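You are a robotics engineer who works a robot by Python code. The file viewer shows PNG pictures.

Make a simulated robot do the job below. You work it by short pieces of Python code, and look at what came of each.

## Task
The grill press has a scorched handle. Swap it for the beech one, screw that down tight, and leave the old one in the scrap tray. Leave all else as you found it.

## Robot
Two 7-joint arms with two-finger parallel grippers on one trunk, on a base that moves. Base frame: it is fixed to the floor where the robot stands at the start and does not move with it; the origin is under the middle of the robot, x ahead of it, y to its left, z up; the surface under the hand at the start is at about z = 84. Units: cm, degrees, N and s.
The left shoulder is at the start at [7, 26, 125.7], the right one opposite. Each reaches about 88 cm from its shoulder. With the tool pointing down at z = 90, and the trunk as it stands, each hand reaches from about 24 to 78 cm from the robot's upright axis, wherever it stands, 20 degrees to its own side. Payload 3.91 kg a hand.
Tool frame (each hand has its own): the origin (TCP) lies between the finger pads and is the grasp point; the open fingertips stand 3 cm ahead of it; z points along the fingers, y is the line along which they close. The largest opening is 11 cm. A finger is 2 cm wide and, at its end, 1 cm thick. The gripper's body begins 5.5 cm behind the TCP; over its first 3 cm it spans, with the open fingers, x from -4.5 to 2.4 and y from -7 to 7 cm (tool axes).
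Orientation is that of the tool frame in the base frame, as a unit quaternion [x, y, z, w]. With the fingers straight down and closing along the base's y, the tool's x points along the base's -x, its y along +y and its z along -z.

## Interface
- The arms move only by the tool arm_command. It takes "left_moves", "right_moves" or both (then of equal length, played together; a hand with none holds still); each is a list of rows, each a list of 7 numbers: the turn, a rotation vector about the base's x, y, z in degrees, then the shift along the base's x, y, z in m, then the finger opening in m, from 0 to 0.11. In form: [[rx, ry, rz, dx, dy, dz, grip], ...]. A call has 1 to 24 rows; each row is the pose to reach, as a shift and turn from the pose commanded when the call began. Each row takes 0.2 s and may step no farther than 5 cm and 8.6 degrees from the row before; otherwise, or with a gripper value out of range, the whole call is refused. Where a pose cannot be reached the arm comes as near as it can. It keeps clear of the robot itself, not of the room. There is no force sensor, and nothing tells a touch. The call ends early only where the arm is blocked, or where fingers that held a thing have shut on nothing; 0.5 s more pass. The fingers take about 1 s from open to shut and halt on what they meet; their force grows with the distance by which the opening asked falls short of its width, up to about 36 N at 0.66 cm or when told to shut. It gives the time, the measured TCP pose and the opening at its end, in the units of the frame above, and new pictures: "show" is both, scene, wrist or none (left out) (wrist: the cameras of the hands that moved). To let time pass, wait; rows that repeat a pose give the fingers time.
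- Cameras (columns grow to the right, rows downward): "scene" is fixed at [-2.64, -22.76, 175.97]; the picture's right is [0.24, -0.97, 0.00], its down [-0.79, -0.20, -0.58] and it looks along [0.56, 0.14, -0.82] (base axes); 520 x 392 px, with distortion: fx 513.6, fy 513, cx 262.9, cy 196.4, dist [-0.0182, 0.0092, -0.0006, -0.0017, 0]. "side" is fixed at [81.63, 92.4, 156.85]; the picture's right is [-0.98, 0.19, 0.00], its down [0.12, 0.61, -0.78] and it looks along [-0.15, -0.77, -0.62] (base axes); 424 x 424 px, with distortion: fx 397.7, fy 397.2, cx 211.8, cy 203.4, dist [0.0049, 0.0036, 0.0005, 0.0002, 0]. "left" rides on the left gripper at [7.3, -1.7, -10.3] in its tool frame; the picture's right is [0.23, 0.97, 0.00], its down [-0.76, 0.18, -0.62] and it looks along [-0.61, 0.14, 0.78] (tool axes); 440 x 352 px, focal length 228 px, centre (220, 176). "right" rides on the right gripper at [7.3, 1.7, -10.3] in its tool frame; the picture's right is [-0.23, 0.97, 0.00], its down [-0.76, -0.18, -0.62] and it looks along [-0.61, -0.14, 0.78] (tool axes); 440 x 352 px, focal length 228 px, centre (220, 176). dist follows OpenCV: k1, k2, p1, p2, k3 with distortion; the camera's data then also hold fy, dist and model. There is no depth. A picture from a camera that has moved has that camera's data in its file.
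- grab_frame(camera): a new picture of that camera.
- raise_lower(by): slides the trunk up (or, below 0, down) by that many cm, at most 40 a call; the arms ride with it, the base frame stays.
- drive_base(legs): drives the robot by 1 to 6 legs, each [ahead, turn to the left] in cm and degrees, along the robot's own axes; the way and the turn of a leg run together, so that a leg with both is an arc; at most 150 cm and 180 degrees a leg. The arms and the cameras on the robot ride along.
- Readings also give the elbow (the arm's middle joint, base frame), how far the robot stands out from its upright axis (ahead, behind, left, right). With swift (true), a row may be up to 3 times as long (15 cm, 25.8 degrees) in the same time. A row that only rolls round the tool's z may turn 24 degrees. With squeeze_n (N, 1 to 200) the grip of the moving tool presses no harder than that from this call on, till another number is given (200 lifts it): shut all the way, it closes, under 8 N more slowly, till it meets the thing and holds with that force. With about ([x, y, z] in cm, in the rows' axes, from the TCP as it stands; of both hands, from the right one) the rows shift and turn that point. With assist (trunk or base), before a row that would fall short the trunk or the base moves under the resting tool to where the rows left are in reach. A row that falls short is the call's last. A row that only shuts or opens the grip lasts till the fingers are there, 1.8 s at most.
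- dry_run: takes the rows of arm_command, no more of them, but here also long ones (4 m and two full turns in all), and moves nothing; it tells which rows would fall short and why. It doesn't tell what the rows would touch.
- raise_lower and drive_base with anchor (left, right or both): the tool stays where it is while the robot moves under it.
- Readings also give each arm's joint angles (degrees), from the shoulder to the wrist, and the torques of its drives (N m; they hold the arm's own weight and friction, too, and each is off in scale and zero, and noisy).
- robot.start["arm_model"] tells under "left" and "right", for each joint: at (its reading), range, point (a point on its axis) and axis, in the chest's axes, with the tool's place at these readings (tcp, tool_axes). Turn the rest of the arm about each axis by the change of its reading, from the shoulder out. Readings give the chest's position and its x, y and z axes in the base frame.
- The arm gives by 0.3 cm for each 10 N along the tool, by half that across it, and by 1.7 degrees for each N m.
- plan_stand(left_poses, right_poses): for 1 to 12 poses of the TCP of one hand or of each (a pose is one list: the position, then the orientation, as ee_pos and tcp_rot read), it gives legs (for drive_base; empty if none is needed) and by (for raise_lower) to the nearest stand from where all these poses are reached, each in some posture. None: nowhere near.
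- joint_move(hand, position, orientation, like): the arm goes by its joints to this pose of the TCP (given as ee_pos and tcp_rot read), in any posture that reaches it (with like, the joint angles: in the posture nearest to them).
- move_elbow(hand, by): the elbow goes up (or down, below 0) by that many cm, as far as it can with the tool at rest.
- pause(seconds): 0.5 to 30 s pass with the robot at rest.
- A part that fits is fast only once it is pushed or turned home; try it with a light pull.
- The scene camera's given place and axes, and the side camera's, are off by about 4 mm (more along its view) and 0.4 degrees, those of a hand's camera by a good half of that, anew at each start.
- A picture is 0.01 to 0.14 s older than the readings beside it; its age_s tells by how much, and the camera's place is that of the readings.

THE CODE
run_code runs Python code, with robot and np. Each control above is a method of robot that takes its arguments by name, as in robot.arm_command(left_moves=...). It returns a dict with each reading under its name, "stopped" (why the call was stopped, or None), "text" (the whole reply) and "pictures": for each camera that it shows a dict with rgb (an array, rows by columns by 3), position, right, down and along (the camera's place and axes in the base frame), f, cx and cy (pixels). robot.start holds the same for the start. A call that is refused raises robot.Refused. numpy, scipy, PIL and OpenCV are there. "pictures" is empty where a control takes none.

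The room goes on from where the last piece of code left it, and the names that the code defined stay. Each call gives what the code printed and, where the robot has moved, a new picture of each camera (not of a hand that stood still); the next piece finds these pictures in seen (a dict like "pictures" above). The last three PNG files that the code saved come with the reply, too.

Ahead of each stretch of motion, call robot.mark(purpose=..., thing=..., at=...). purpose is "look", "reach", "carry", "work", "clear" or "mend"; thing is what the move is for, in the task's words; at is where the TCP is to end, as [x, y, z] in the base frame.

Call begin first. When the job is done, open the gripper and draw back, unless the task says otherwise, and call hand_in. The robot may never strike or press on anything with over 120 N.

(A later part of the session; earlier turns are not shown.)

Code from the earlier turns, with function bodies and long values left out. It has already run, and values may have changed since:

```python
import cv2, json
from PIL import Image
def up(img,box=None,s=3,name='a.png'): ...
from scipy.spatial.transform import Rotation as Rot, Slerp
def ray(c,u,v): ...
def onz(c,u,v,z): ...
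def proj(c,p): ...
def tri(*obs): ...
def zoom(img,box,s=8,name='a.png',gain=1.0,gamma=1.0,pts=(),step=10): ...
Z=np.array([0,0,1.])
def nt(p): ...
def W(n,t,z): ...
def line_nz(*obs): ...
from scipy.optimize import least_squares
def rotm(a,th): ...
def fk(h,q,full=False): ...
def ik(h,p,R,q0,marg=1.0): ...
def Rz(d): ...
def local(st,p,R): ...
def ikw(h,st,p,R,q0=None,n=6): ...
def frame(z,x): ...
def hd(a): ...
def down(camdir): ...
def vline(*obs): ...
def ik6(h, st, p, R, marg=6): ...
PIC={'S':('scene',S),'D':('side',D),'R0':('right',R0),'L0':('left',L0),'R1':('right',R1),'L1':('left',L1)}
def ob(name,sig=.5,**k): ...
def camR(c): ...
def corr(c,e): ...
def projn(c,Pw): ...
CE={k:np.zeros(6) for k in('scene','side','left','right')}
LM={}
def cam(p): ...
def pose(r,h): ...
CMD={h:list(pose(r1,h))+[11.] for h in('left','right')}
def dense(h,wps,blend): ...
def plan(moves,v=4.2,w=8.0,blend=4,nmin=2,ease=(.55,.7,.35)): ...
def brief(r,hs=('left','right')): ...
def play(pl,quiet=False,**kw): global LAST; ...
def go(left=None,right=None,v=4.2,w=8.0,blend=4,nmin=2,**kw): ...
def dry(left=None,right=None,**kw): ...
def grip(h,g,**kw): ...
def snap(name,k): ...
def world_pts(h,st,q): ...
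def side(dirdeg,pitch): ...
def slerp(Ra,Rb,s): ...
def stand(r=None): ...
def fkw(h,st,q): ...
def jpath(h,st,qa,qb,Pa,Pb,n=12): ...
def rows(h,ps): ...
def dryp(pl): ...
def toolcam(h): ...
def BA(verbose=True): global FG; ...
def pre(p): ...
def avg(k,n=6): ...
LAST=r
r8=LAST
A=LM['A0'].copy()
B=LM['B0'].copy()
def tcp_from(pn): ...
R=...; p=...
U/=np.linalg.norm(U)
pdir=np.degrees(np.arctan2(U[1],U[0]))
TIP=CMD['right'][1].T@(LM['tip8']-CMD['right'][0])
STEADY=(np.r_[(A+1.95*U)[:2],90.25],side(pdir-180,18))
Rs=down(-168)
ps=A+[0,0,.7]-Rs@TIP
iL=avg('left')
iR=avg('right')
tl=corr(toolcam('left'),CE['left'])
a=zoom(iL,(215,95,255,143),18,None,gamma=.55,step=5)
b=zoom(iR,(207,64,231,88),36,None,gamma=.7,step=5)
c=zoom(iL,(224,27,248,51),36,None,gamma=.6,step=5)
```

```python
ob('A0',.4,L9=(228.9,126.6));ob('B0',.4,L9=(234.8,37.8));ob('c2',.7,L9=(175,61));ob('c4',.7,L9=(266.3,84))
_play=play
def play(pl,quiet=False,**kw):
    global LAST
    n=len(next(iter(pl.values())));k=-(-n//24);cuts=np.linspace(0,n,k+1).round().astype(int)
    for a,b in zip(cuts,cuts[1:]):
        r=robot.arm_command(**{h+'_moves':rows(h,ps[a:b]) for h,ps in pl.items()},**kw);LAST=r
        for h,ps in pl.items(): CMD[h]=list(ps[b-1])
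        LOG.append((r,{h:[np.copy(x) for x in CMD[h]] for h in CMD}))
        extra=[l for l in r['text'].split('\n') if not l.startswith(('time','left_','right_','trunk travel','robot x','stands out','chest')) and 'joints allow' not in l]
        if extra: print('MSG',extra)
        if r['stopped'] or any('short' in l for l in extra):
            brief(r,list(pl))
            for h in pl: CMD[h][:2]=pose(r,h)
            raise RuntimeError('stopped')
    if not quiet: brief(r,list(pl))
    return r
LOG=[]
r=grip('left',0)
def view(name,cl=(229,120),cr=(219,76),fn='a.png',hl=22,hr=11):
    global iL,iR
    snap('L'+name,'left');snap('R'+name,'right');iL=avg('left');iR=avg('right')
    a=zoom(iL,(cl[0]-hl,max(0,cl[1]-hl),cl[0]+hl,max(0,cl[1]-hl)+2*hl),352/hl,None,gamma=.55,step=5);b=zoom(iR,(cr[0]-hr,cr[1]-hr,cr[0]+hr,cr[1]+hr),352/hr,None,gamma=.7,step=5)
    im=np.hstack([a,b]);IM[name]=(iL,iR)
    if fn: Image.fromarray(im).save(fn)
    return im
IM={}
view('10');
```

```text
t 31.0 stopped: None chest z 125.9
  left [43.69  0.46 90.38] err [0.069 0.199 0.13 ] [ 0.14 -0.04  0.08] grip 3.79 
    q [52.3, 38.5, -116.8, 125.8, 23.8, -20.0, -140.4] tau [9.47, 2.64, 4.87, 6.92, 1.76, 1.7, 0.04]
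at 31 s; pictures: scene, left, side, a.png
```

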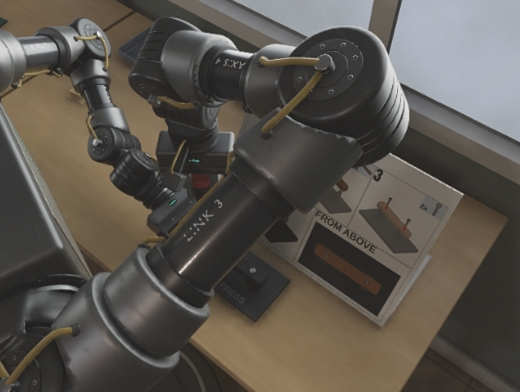

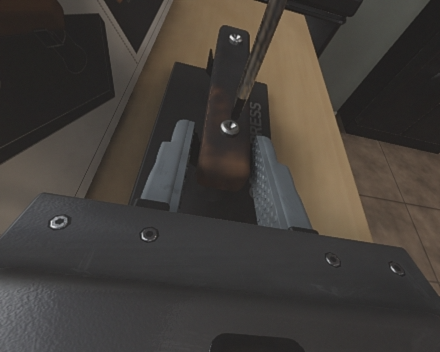

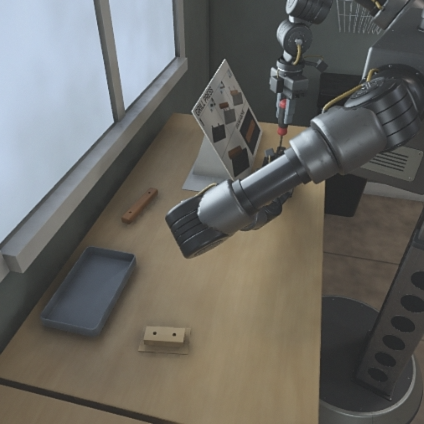

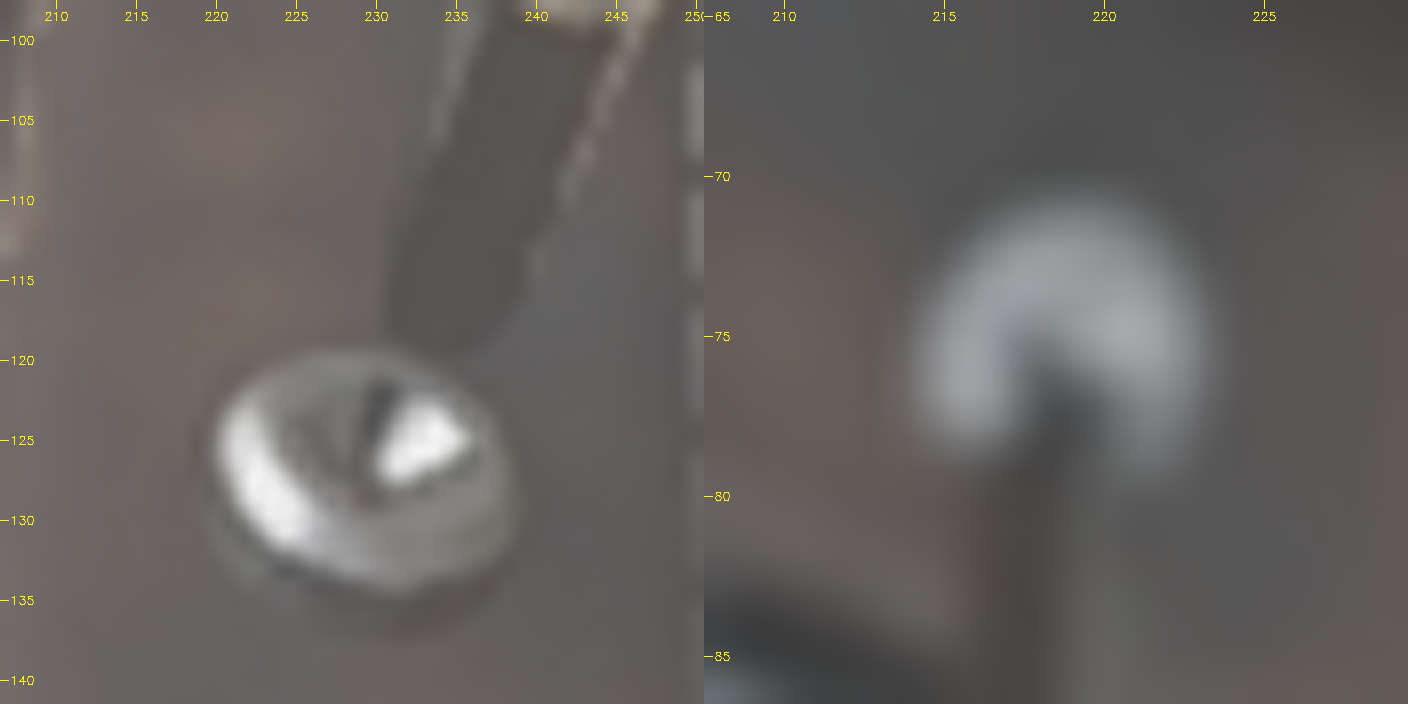

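```python
ob('A0',.4,L10=(229.1,126.7),R10=(218.7,75.6));ob('tip10',L10=(234.2,117.2),R10=(218.9,76.6));ob('B0',.4,L10=(235,37.8))
BA();A=LM['A0'].copy();B=LM['B0'].copy();print(nt(A),nt(B),'tip-A',nt(LM['tip10']-A))
print('tip in cmd frame',CMD['right'][1].T@(LM['tip10']-CMD['right'][0]),TIP)
print([nt(onz(cam('L10'),*uv,A[2]+.1)-A) for uv in[(236,125),(229.5,129.5),(223.5,125),(225,121),(231,121)]])
```

```text
scene [ 0.019  0.04  -0.489 -0.048  0.014  0.018]
side [0.029 0.187 0.092 0.055 0.238 0.208]
left [-0.155 -0.198  0.214 -0.088  0.065 -0.001]
right [-0.007  0.14  -0.079 -0.126  0.05   0.124]
FG [-0.008  0.114 -0.041] finger res 0.7353657352025494
[39.5   16.446 91.495] [39.433  6.434 91.479] tip-A [-0.089 -0.004  0.74 ]
tip in cmd frame [ 0.038 -0.102 17.417] [-0.064 -0.174 17.522]
[array([-0.369, -0.14 ,  0.1  ]), array([-0.012,  0.31 ,  0.1  ]), array([0.34 , 0.065, 0.1  ]), array([ 0.272, -0.27 ,  0.1  ]), array([-0.071, -0.371,  0.1  ])]
at 31 s; pictures: none, as the robot has not moved
```

```python
TIP=CMD['right'][1].T@(LM['tip10']-CMD['right'][0])
PA=A-CMD['right'][1]@TIP   # commanded TCP with the tip at the head's level
CD=-168.
robot.mark(purpose='work',thing='screw',at=list(map(float,PA-[0,0,.45])))
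r=play({'right':[(PA+[0,0,dz],down(CD),0) for dz in(.4,0,-.25,-.45)]})
i1=view('11',fn=None)
r=play({'right':[(PA+[0,0,-.45],down(CD+a),0) for a in(10,25,45,65,80)]})
i2=view('12',fn=None)
Image.fromarray(np.vstack([i1,i2])).save('a.png');brief(r,['left'])
```

```text
t 32.0 stopped: None chest z 125.88
  right [ 42.8   -1.15 108.95] err [0.023 0.232 0.488] [-0.15  0.33 -0.07] grip 2.88 
    q [116.4, -0.5, -97.0, 124.3, -69.0, 17.9, 161.1] tau [12.97, 0.25, 3.43, -0.42, 0.11, -0.26, 0.02]
t 33.6 stopped: None chest z 125.84
  right [ 42.88  -1.41 109.02] err [ 0.103 -0.028  0.558] [-0.09  0.24 -0.06] grip 2.87 
    q [118.3, -0.7, -99.3, 124.1, -66.1, 18.4, 80.9] tau [13.88, 0.55, 4.56, -1.11, 0.22, -0.6, 0.01]
t 33.6 stopped: None chest z 125.84
  left [43.69  0.46 90.38] err [0.069 0.199 0.13 ] [ 0.14 -0.04  0.08] grip 3.79 
    q [52.4, 38.5, -116.8, 125.9, 23.8, -20.0, -140.4] tau [8.83, 1.66, 4.3, 7.9, 1.25, 2.15, -0.05]
at 34 s; pictures: scene, right, side, a.png
```

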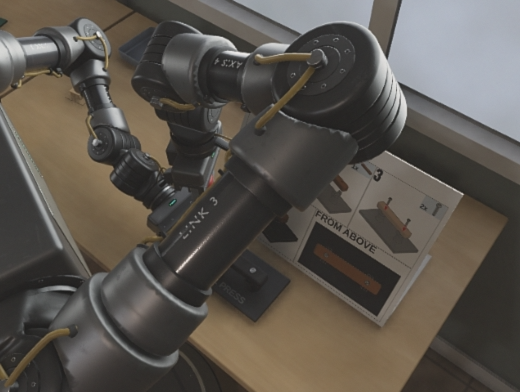

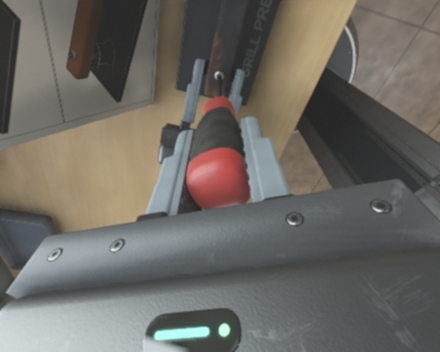

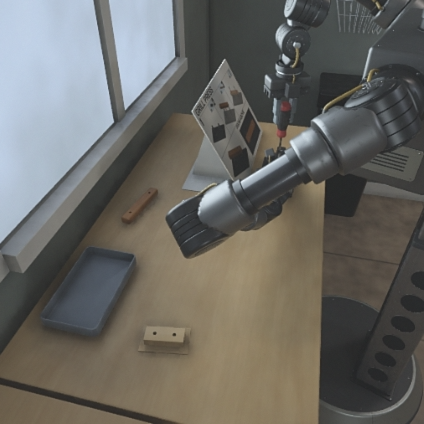

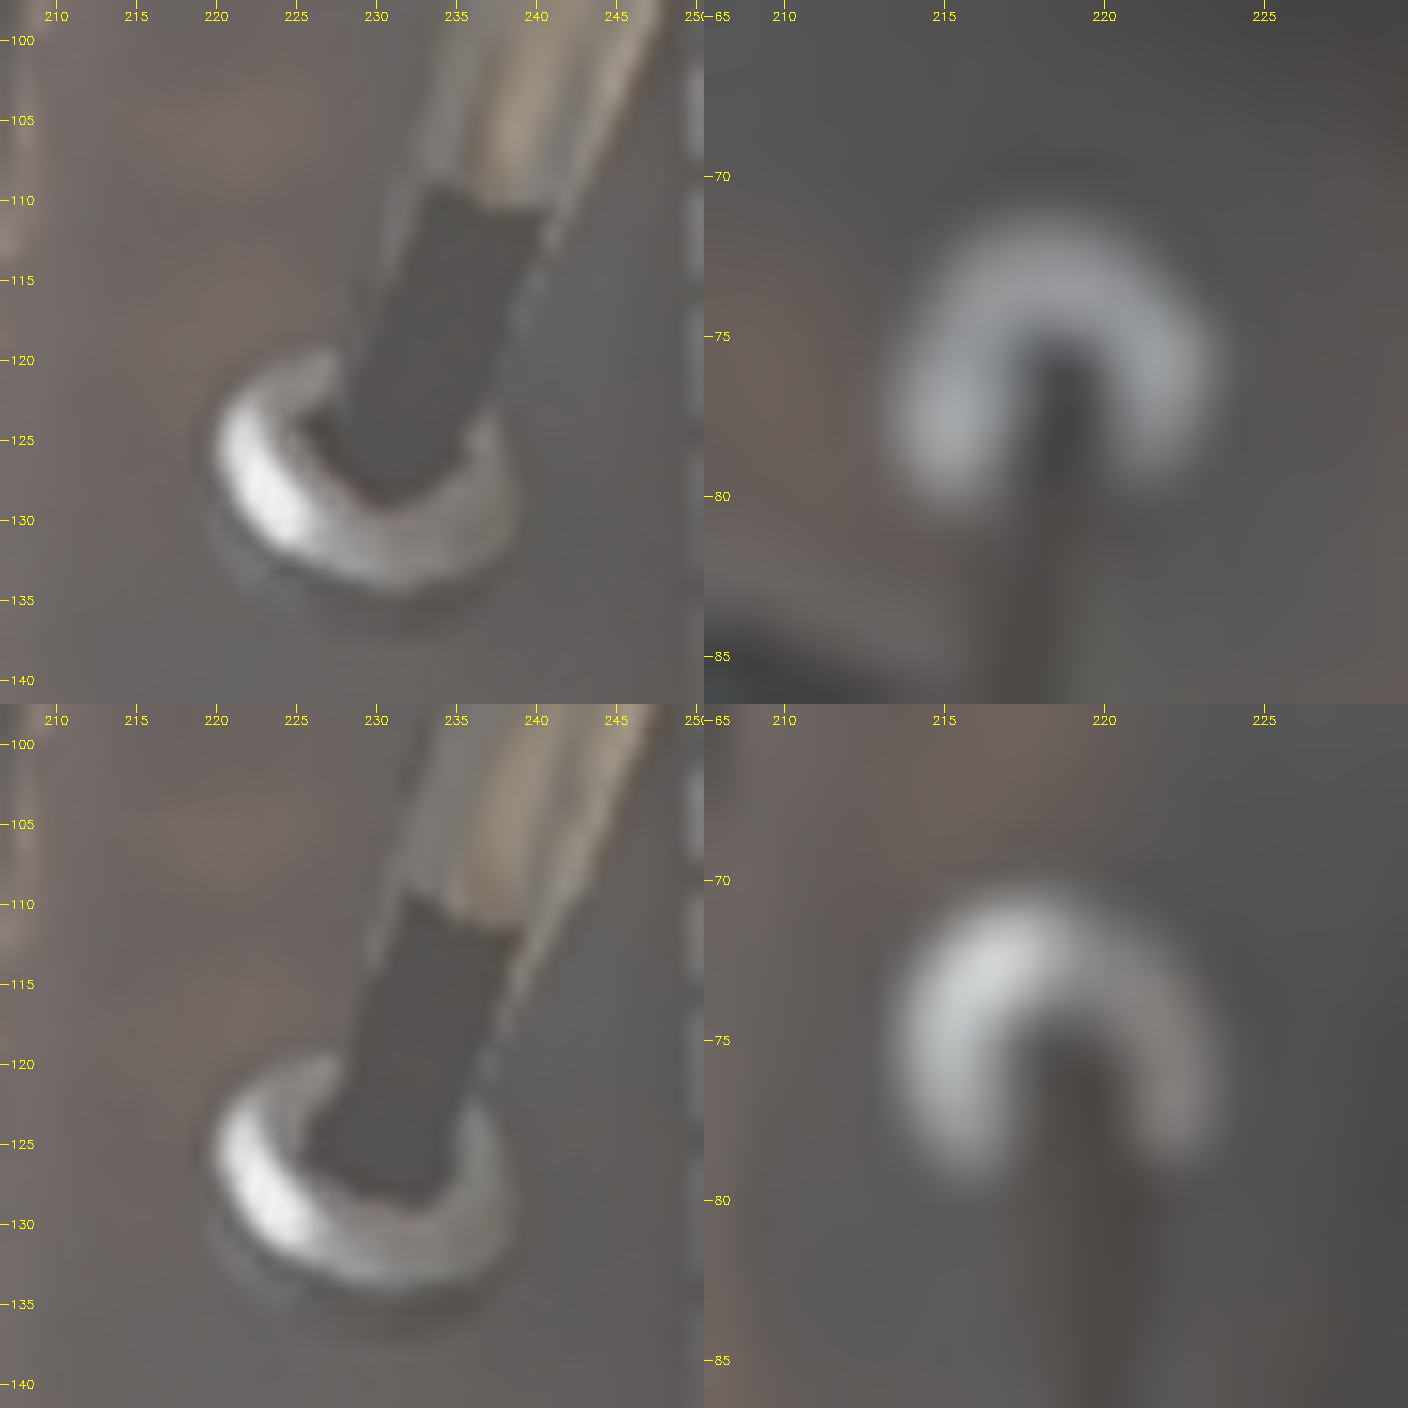

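```python
def rollrows(p0,p1,a0,a1,step=23.5):
    n=2
    while True:
        wt=np.ones(n);wt[0]=.55;wt[-1]=.55
        if wt.sum()*step>=abs(a1-a0):break
        n+=1
    return [(p0+(p1-p0)*s,down(a0+(a1-a0)*s),0) for s in np.cumsum(wt)/wt.sum()]
try:
    r=play({'right':rollrows(PA-[0,0,.45],PA-[0,0,.3],CD+80,CD+320)})
except robot.Refused as e: print('refused',e)
i1=view('13');brief(LAST,['left'])
```

```text
t 36.5 stopped: None chest z 125.83
  right [ 42.81  -1.32 108.94] err [0.033 0.062 0.328] [-0.22  0.06 -0.02] grip 2.87 
    q [124.6, -2.0, -106.2, 124.7, -56.4, 18.9, -157.8] tau [12.95, 1.3, 3.62, -1.12, 0.04, -0.08, -0.06]
t 36.5 stopped: None chest z 125.83
  left [43.69  0.47 90.38] err [0.069 0.209 0.13 ] [ 0.14 -0.04  0.08] grip 3.79 
    q [52.4, 38.5, -116.8, 125.9, 23.8, -20.0, -140.4] tau [8.24, 1.66, 4.83, 7.97, 1.95, 1.46, -0.44]
at 36 s; pictures: scene, right, side, a.png
```

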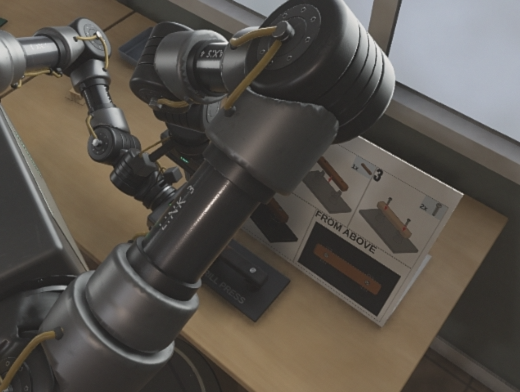

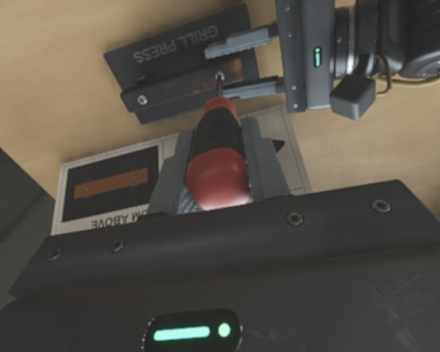

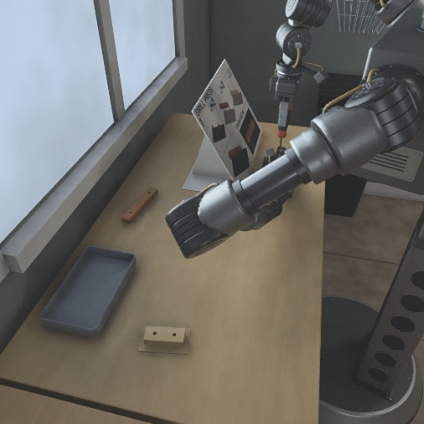

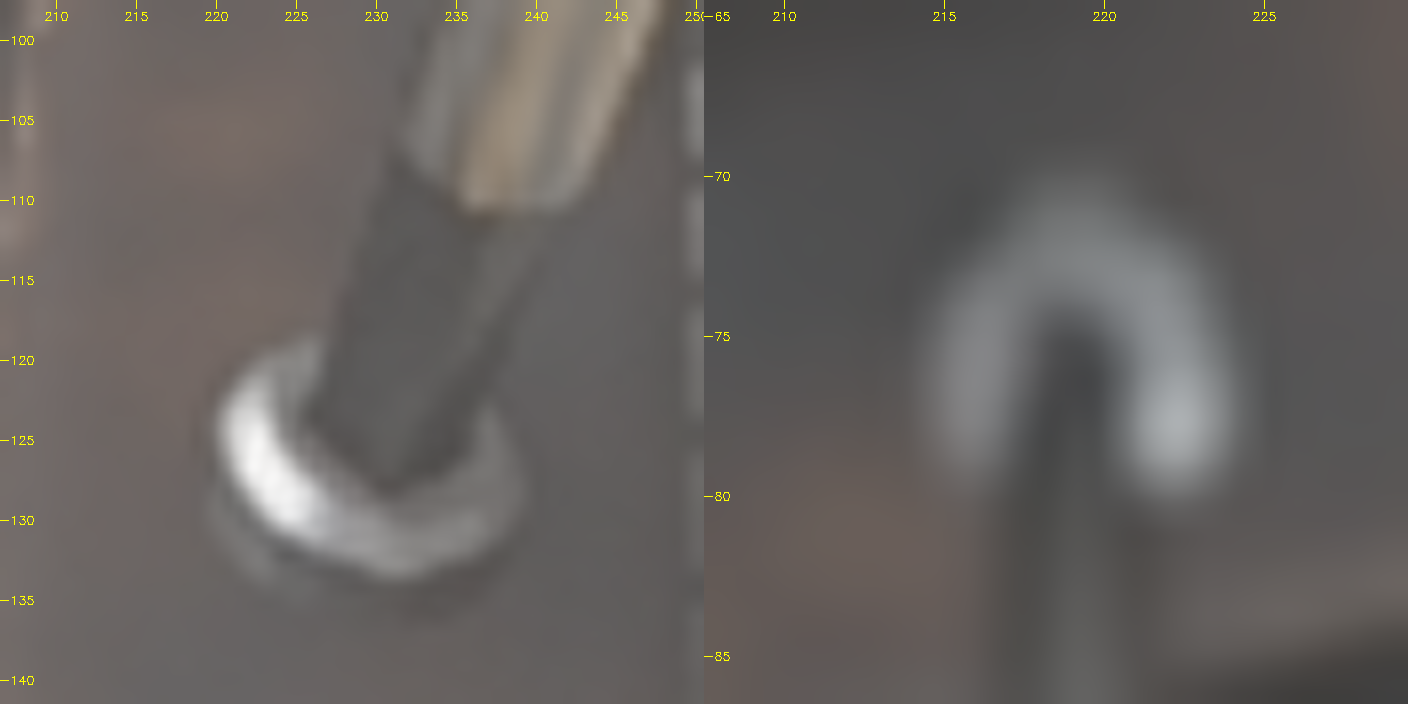

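```python
from scipy import ndimage as ndi
def gray(i): return i.astype(np.float32).mean(2)
def headshift(img,ref,c,P0,zs,rad=.62,lat=(0,)):
    # rise of the head: match the near half of its top, followed along the vertical
    g=gray(img);g0=gray(ref);v=c['position']-P0;v[2]=0;v/=np.linalg.norm(v);w=np.cross(Z,v)
    pts=np.array([P0+r_*(np.cos(a)*v+np.sin(a)*w) for r_ in np.linspace(.33,rad,7) for a in np.radians(np.linspace(-105,105,36))])
    def samp(G,d):
        uv=projn(c,pts+d);x=ndi.map_coordinates(G,[uv[:,1],uv[:,0]],order=1);x=np.sqrt(x);x=x-x.mean();return x/np.linalg.norm(x)
    t=samp(g0,0*Z);best=max((float(samp(g,z*Z+l*w)@t),z,l) for z in zs for l in lat)
    return round(best[1],3),round(best[2],3),round(best[0],3)
cL=cam('L10');ZS=np.arange(-.1,1.5,.005)
for k in('11','12','13'): print(k,headshift(IM[k][0],IM['10'][0],cL,A,ZS))
a_hi=CD+320;a_lo=a_hi-306
def lift(P,h,a): return [(P+[0,0,h+.15],down(a),0),(P+[0,0,h+.55],down(a),0)]
def stroke_out(P,h,a_lo,a_hi):
    play({'right':rollrows(P+[0,0,h+.55],P+[0,0,h+.45],a_hi,a_lo)+[(P+[0,0,h+.05],down(a_lo),0),(P+[0,0,h-.35],down(a_lo),0)]},quiet=True)
    e1=(pose(LAST,'right')[0]-CMD['right'][0]).round(2)
    play({'right':rollrows(P+[0,0,h-.35],P+[0,0,h-.27],a_lo,a_hi)+lift(P,h+.085,a_hi)},quiet=True)
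    return e1
h=.09
play({'right':lift(PA,h,a_hi)},quiet=True)
ims=[view('14',fn=None)[:,:704]];print(headshift(iL,IM['10'][0],cL,A,ZS))
e=stroke_out(PA,h,a_lo,a_hi)
ims.append(view('15',fn=None)[:,:704]);print(e,headshift(iL,IM['10'][0],cL,A,ZS));brief(LAST)
Image.fromarray(np.hstack(ims)).save('a.png')
```

```text
11 (np.float64(0.0), 0, 0.998)
12 (np.float64(0.0), 0, 0.997)
13 (np.float64(0.065), 0, 0.987)
(np.float64(0.07), 0, 0.994)
[0.06 0.12 0.58] (np.float64(0.145), 0, 0.987)
t 44.3 stopped: None chest z 125.77
  left [43.69  0.46 90.38] err [0.069 0.199 0.13 ] [ 0.26 -0.05 -0.03] grip 3.79 
    q [52.5, 38.5, -116.8, 126.0, 23.8, -20.1, -140.4] tau [8.91, 2.11, 5.34, 7.5, 2.24, 1.4, -0.32]
  right [ 42.7   -1.32 109.65] err [-0.077  0.062  0.013] [-0.11  0.03  0.09] grip 2.87 
    q [125.0, -1.4, -105.2, 124.6, -57.1, 20.1, -158.2] tau [16.39, 3.58, 6.25, -2.26, -0.13, 0.15, -0.02]
at 44 s; pictures: scene, right, side, a.png
```

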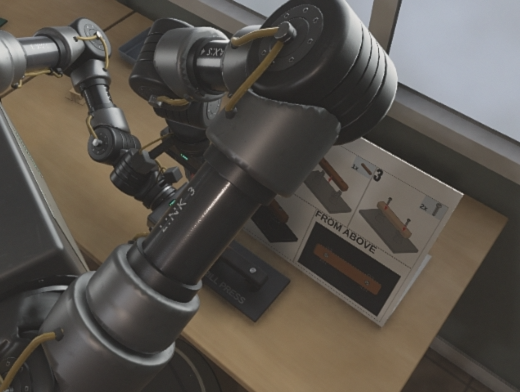

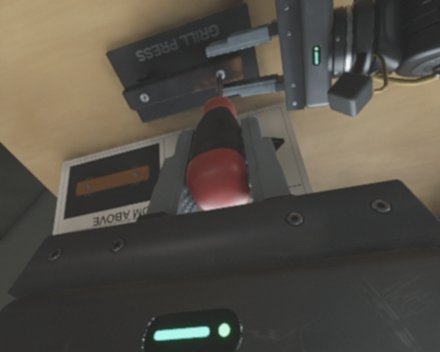

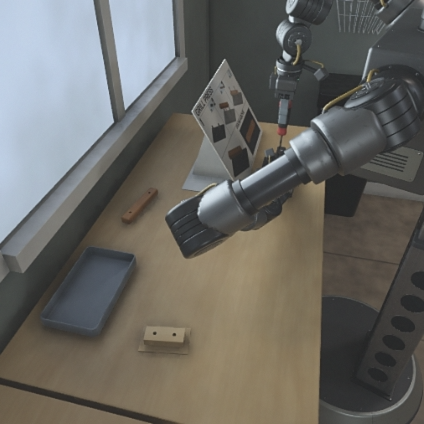

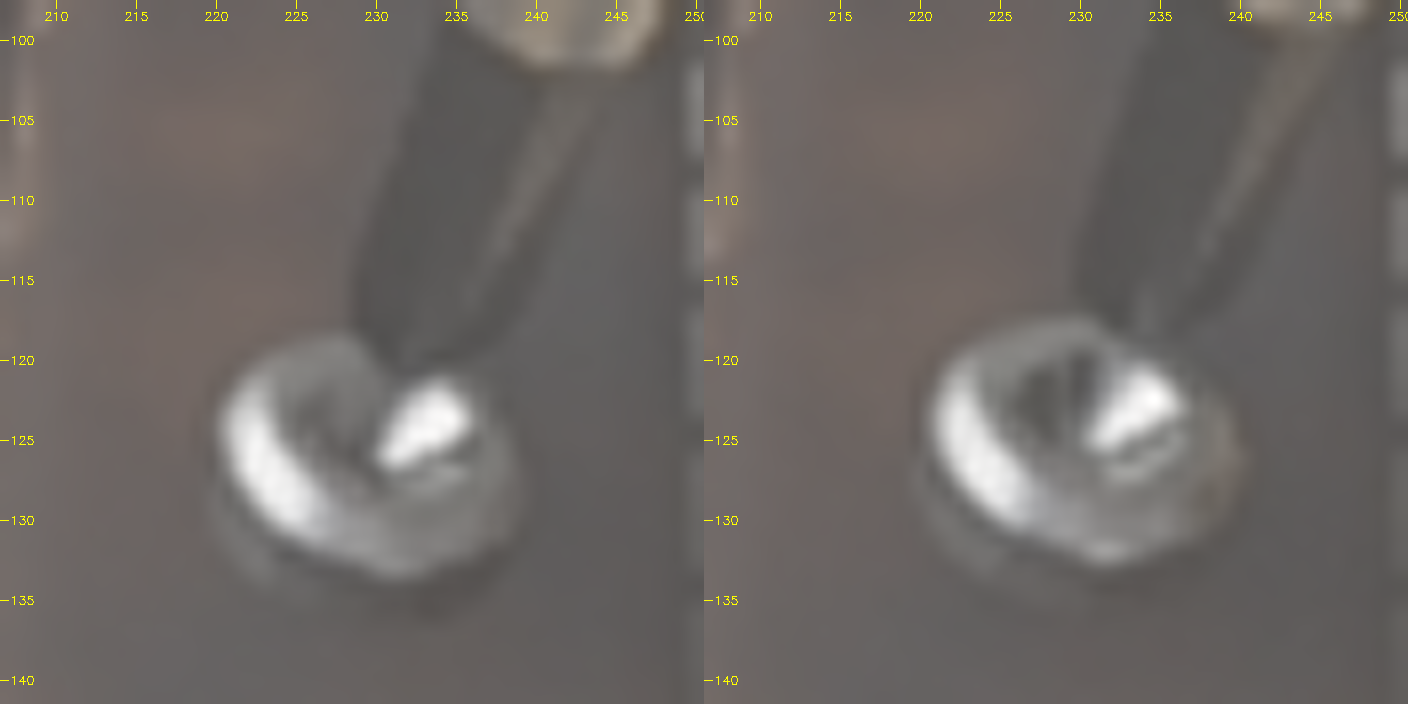

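```python
def unscrew(P,h,a_lo,a_hi,ref,c,P0,tag,n=4,cl=(231,116)):
    ims=[]
    for i in range(n):
        e=stroke_out(P,h,a_lo,a_hi)
        ims.append(cv2.resize(view(f'{tag}{i}',cl=cl,fn=None)[:,:704],(450,450)))
        hh,l,sc=headshift(iL,ref,c,P0,ZS,lat=np.arange(-.08,.081,.02));print(i,e,hh,l,sc,LAST['right_joint angles'])
        d=hh-h;h=hh
        if d<.035 or d>.16 or sc<.85: break
    Image.fromarray(np.hstack(ims)).save('a.png');return h
h=unscrew(PA+[0,0,.05],.145,a_lo,a_hi,IM['10'][0],cL,A,'16_')
```

```text
0 [0.09 0.06 0.4 ] 0.21 0.0 0.986 [125.1, -1.2, -105.4, 124.8, -56.4, 19.9, -158.2]
1 [0.05 0.15 0.3 ] 0.28 0.0 0.981 [124.4, -1.0, -104.5, 125.0, -57.6, 19.7, -157.9]
2 [0.1  0.17 0.41] 0.34 0.02 0.978 [124.9, -1.2, -104.8, 124.7, -57.2, 20.0, -158.0]
3 [0.09 0.26 0.46] 0.43 0.0 0.98 [124.6, -1.1, -104.5, 124.3, -57.8, 20.5, -158.6]
at 73 s; pictures: scene, side, a.png
```

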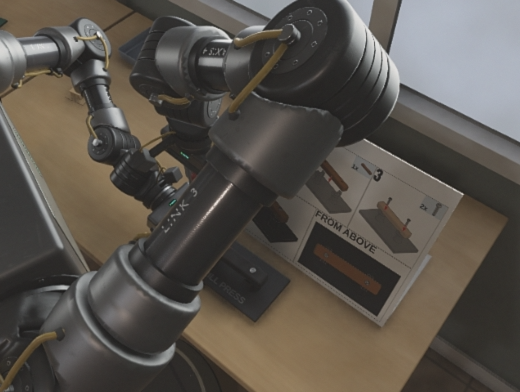

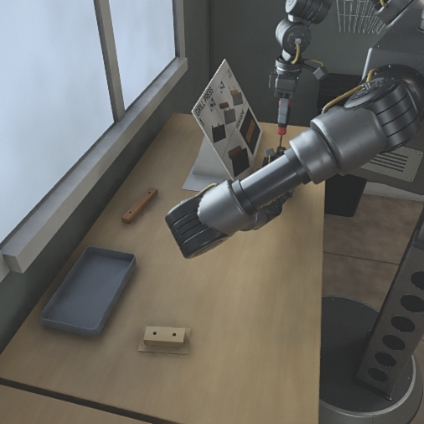

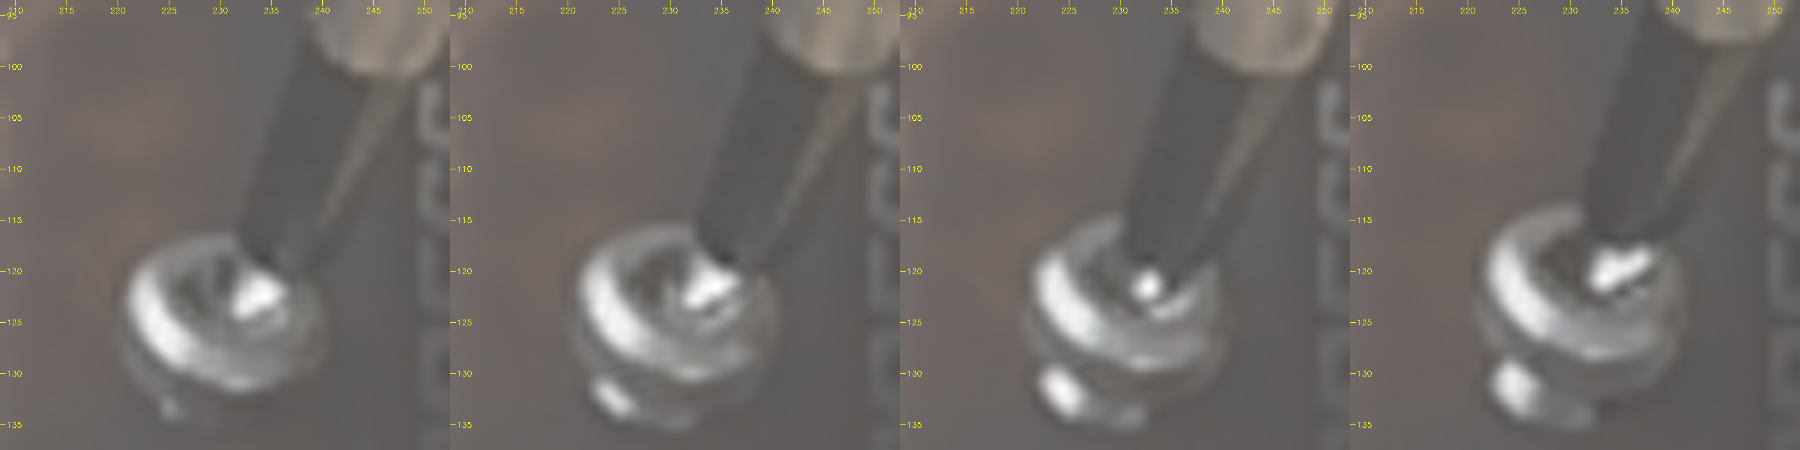

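```python
h=unscrew(PA+[0,0,.08],h,a_lo,a_hi,IM['10'][0],cL,A,'17_',cl=(233,116))
```

```text
0 [ 0.   -0.09  0.4 ] 0.46 0.04 0.976 [124.8, -1.0, -104.3, 124.7, -57.7, 20.3, -158.1]
at 80 s; pictures: scene, side, a.png
```

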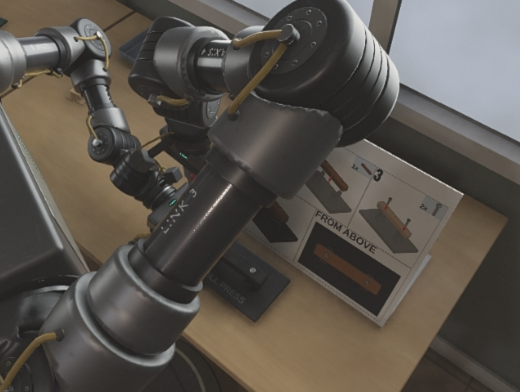

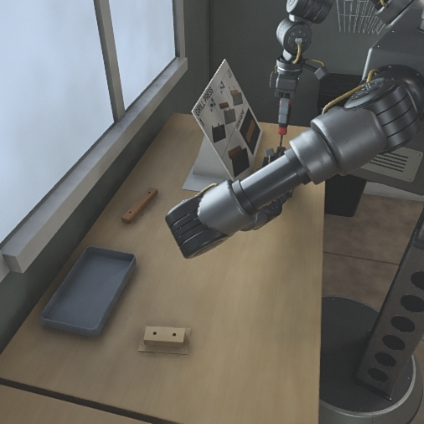

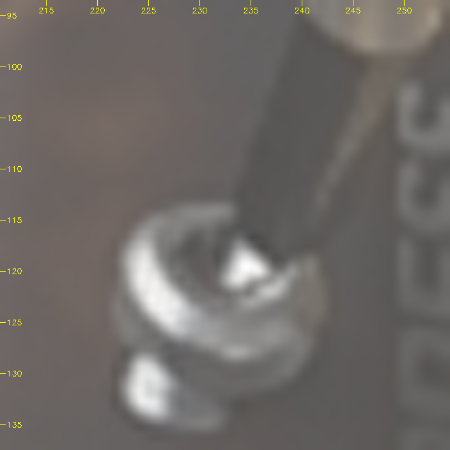

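```python
def shift2(i0,i1,box):
    x0,y0,x1,y1=box;g0=np.sqrt(gray(i0));g1=np.sqrt(gray(i1));yy,xx=np.mgrid[y0:y1,x0:x1];t=g0[y0:y1,x0:x1];t=(t-t.mean())/t.std()
    def f(d):
        x=ndi.map_coordinates(g1,[yy+d[1],xx+d[0]],order=3);return ((x-x.mean())/x.std()-t).ravel()
    return least_squares(f,[0.1,0.1],diff_step=None).x
ks=['10','14','15','16_0','16_1','16_2','16_3','17_0']
for a,b in zip(ks,ks[1:]):
    print(b,'head',shift2(IM[a][0],IM[b][0],(217,113,228,128)),'B',shift2(IM[a][0],IM[b][0],(215,20,252,48)),'handle end',shift2(IM[a][0],IM[b][0],(198,165,244,194)))
Image.fromarray(np.vstack([np.hstack([zoom(IM[k][0],(215,108,247,140),14,None,gamma=.55,step=5) for k in kk]) for kk in(ks[:4],ks[4:])])).save('a.png')
print(projn(cL,[A,A+.1*Z,A+.5*Z]))
```

```text
14 head [ 0.257 -0.943] B [-0.069  0.021] handle end [-0.063 -0.043]
15 head [ 0.344 -0.882] B [0.006 0.01 ] handle end [0.199 0.159]
16_0 head [ 0.261 -0.933] B [-0.002 -0.001] handle end [0.156 0.048]
16_1 head [ 0.313 -1.032] B [-0.013  0.057] handle end [-0.051 -0.01 ]
16_2 head [ 0.44 -0.74] B [0.003 0.014] handle end [-0.019  0.092]
16_3 head [ 0.167 -1.206] B [-0.014  0.013] handle end [-0.095  0.017]
17_0 head [ 0.609 -0.335] B [ 0.011 -0.002] handle end [0.086 0.048]
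[[229.067 126.696]
 [229.519 125.424]
 [231.386 120.165]]
at 80 s; pictures: a.png
```

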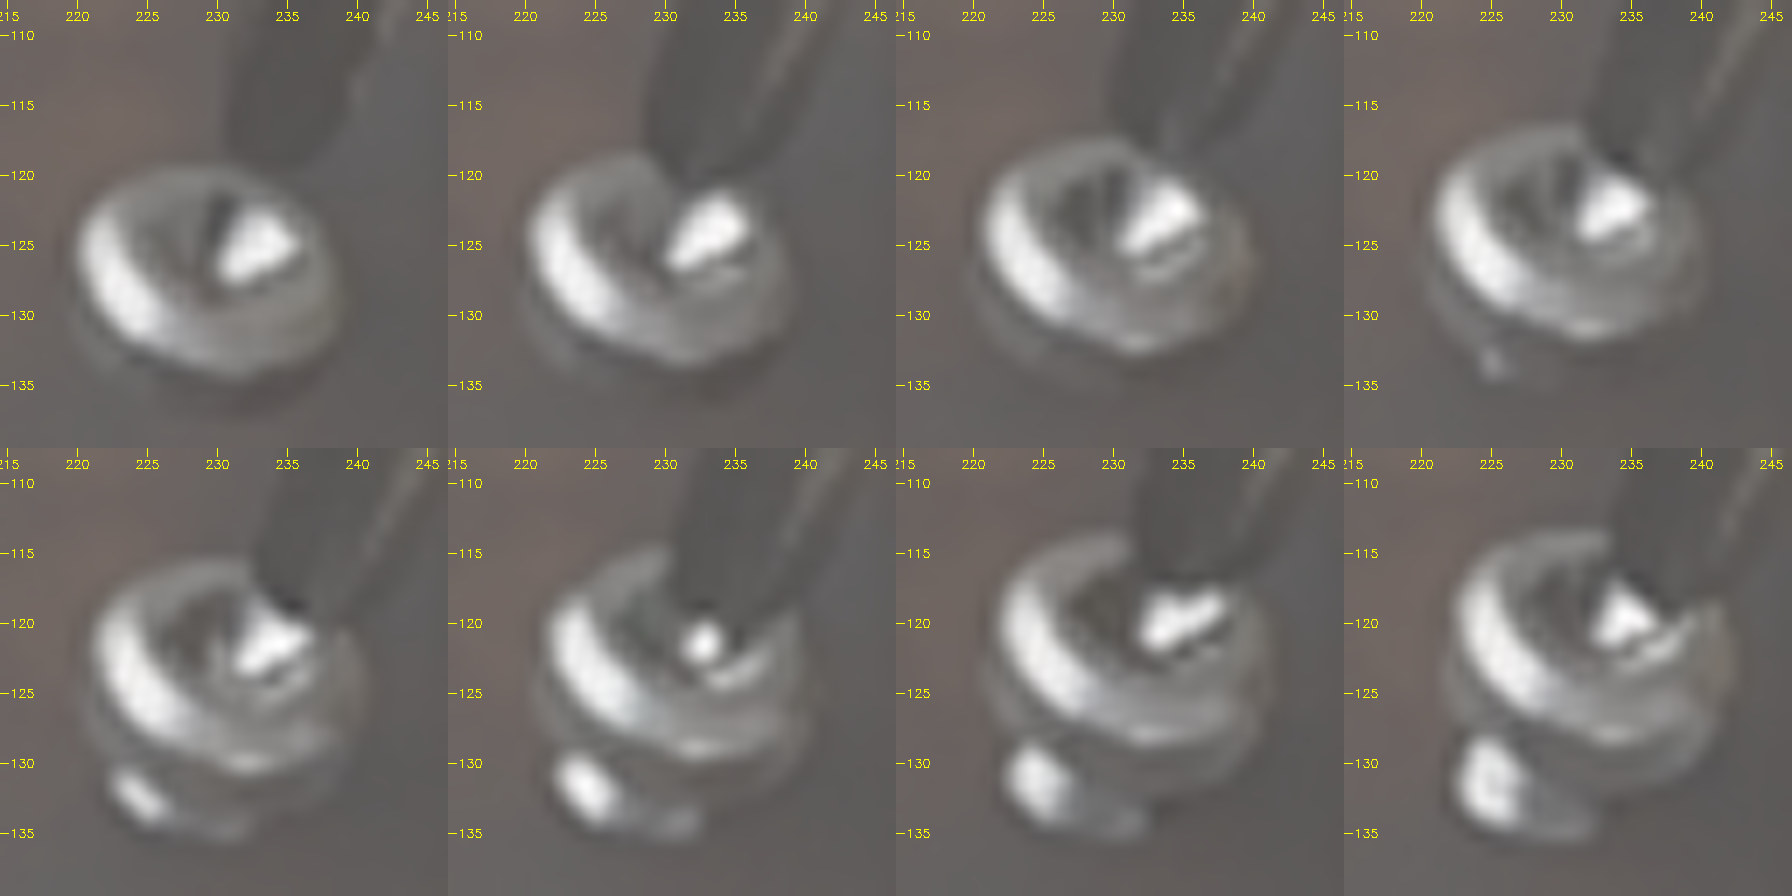

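```python
h=unscrew(PA+[0,0,.1],.48,a_lo,a_hi,IM['10'][0],cL,A,'18_',n=1,cl=(233,116))
Image.fromarray(np.hstack([zoom(IM[k][0],(215,108,247,140),16,None,gamma=.55,step=5) for k in('16_3','17_0','18_0')])).save('a.png')
```

```text
0 [ 0.12 -0.01  0.3 ] 0.445 0.04 0.983 [124.8, -1.2, -104.2, 124.5, -58.0, 20.5, -158.3]
at 87 s; pictures: scene, side, a.png
```

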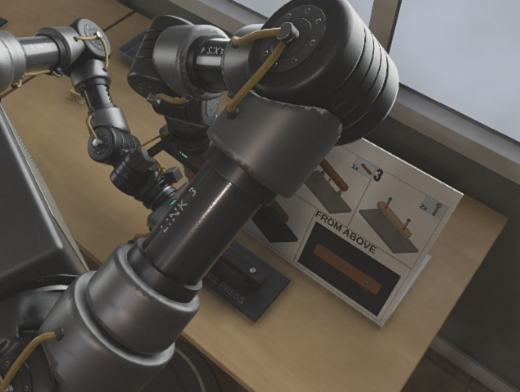

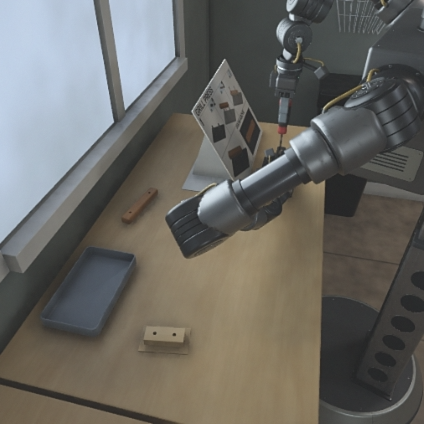

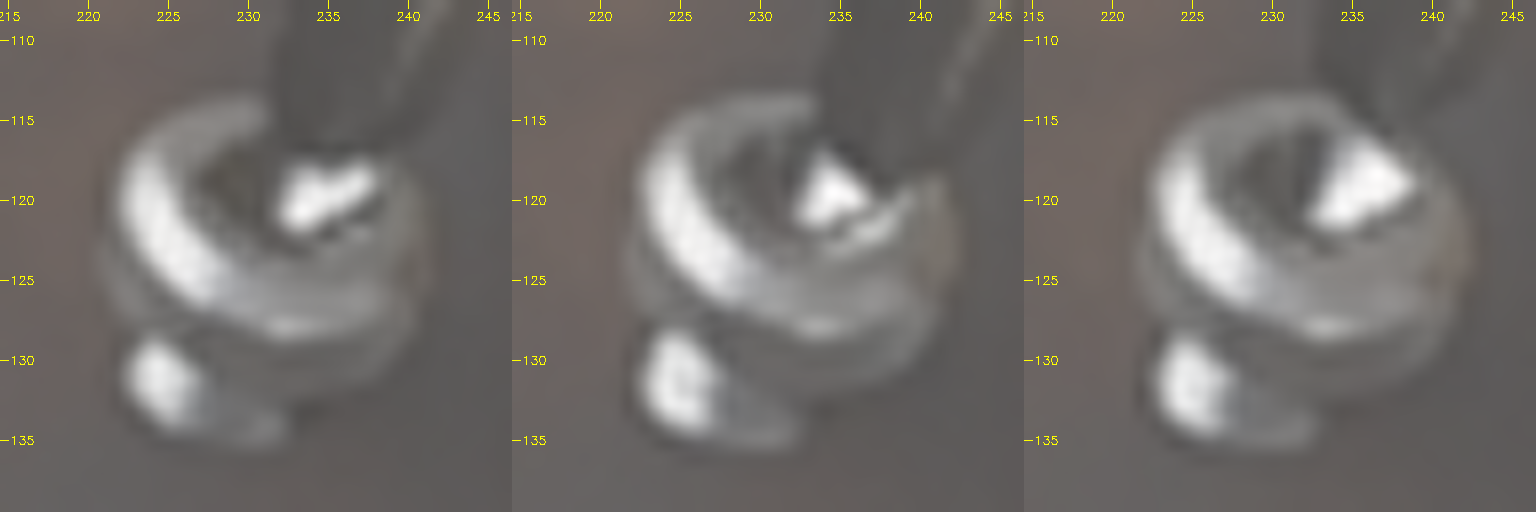

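```python
CDB=-178.
PB=B-down(CDB)@TIP
p0=CMD['right'][0].copy();p1=PB+[0,0,.65]
rr=rollrows(p0,p1,a_hi,CDB);n=len(rr)
ss=np.clip((np.arange(1,n+1)-1)/(n-2),0,1);ss=ss*ss*(3-2*ss)
rr=[(p0+(p1-p0)*s+Z*.8*np.sin(np.pi*(i+1)/n)**.5*(i<n-1),x[1],0) for i,(s,x) in enumerate(zip(ss,rr))]
robot.mark(purpose='reach',thing='screw',at=list(map(float,p1)))
try: r=play({'right':rr})
except robot.Refused as e:
    print('refused',e)
view('20',cl=(236,30));
```

```text
refused row 1 steps farther than a row can; nothing moved
at 87 s; pictures: scene, side, a.png
```

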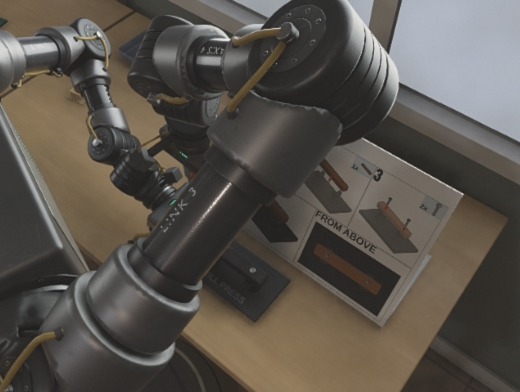

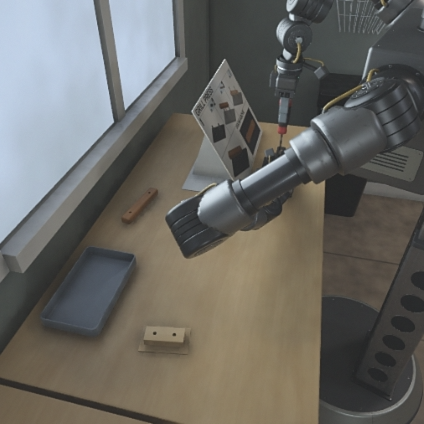

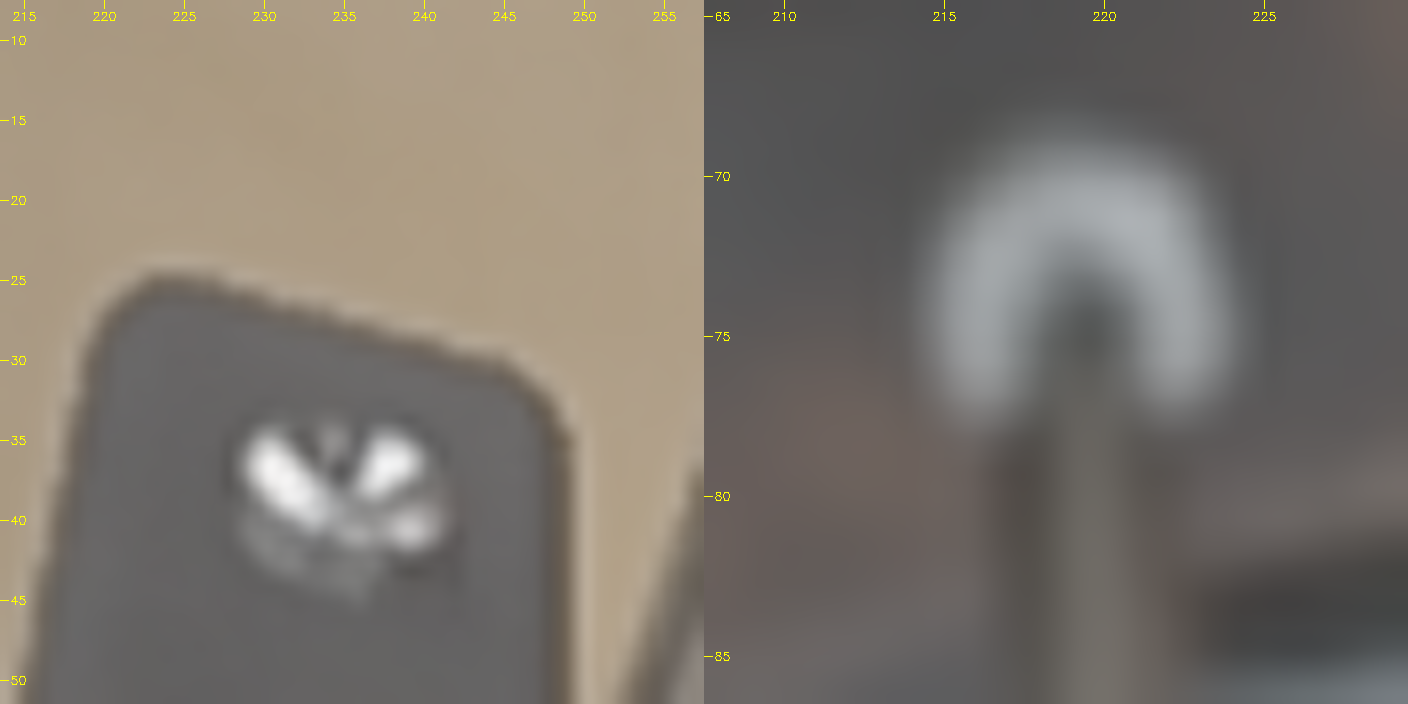

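```python
r=play({'right':rr},swift=True)
view('20',cl=(236,25));
```

```text
t 90.8 stopped: None chest z 125.83
  right [ 38.65 -10.42 109.5 ] err [ 0.083  0.042 -0.047] [-0.    0.11  0.18] grip 2.87 
    q [119.1, 15.0, -103.0, 130.8, -67.6, 17.9, 160.6] tau [17.11, -0.38, 6.44, -1.77, -0.1, -0.03, 0.02]
at 91 s; pictures: scene, right, side, a.png
```

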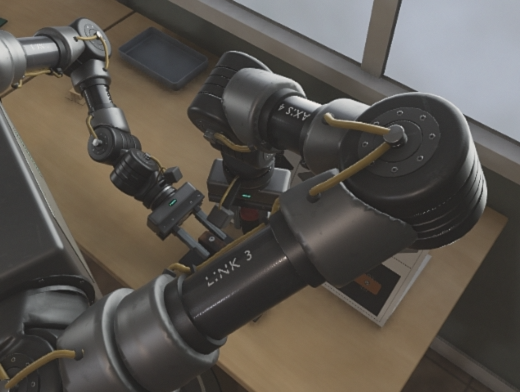

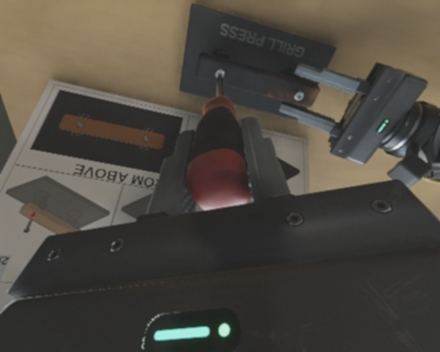

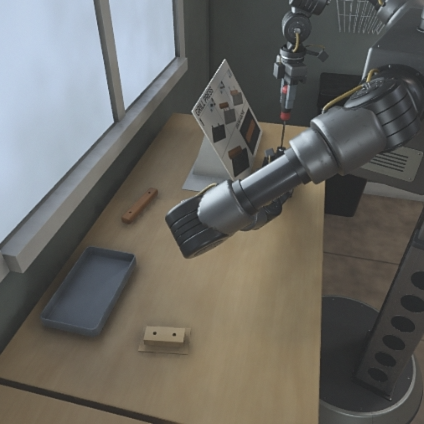

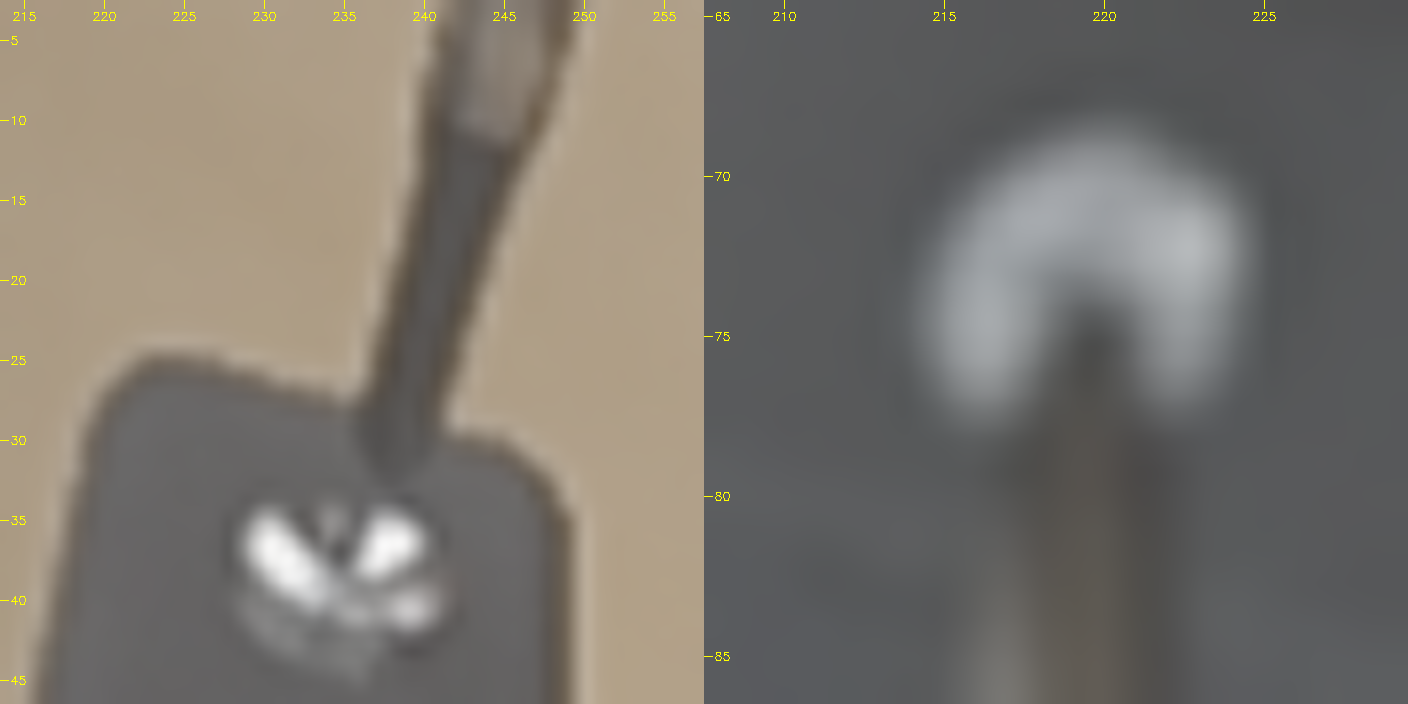

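```python
def rel(name,tl_,tr_,hl_,hr_):
    t,e1=tri((cam('L'+name),*tl_),(cam('R'+name),*tr_));h_,e2=tri((cam('L'+name),*hl_),(cam('R'+name),*hr_));print('tip-head (n,t,z)',nt(t-h_),e1,e2);return t-h_
d=rel('20',(238.3,31),(219.6,75),(235,37.8),(219.4,73.5))
print(CMD['right'][1].T@(B+d-CMD['right'][0]),TIP)
ks=['10','11','12','13','14','15','16_0','16_1','16_2','16_3','17_0','18_0','20']
for k in ks: print(k,'neck',shift2(IM['10'][1][...,:1]/(IM['10'][1][...,1:2]+10),IM[k][1][...,:1]/(IM[k][1][...,1:2]+10),(200,92,238,116)),'butt',shift2(IM['10'][1][...,:1]/(IM['10'][1][...,1:2]+10),IM[k][1][...,:1]/(IM[k][1][...,1:2]+10),(184,142,252,212)))
Image.fromarray(np.hstack([zoom(IM[k][1],(180,65,260,215),6,None,gamma=.7) for k in('10','13','16_3','20')])).save('a.png')
```

```text
tip-head (n,t,z) [-0.052  0.038  0.582] [0.01, 0.01] [0.07, 0.07]
[ 0.067 -0.045 17.486] [ 0.038 -0.102 17.417]
10 neck [0. 0.] butt [0. 0.]
11 neck [0.128 0.015] butt [-0.025  0.005]
12 neck [ 0.356 -0.583] butt [-0.818  0.125]
13 neck [ 1.061 -0.449] butt [0.051 0.563]
14 neck [ 1.087 -0.481] butt [0.045 0.553]
15 neck [ 1.133 -0.714] butt [0.006 0.79 ]
16_0 neck [ 1.111 -0.788] butt [-0.005  0.881]
16_1 neck [ 1.059 -0.828] butt [-0.039  1.01 ]
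16_2 neck [ 1.143 -1.025] butt [-0.113  1.157]
16_3 neck [ 1.144 -1.066] butt [-0.123  1.155]
17_0 neck [ 1.151 -1.015] butt [-0.12  1.12]
18_0 neck [ 1.197 -1.044] butt [-0.096  1.117]
20 neck [ 0.74  -1.104] butt [0.208 1.29 ]
at 91 s; pictures: a.png
```

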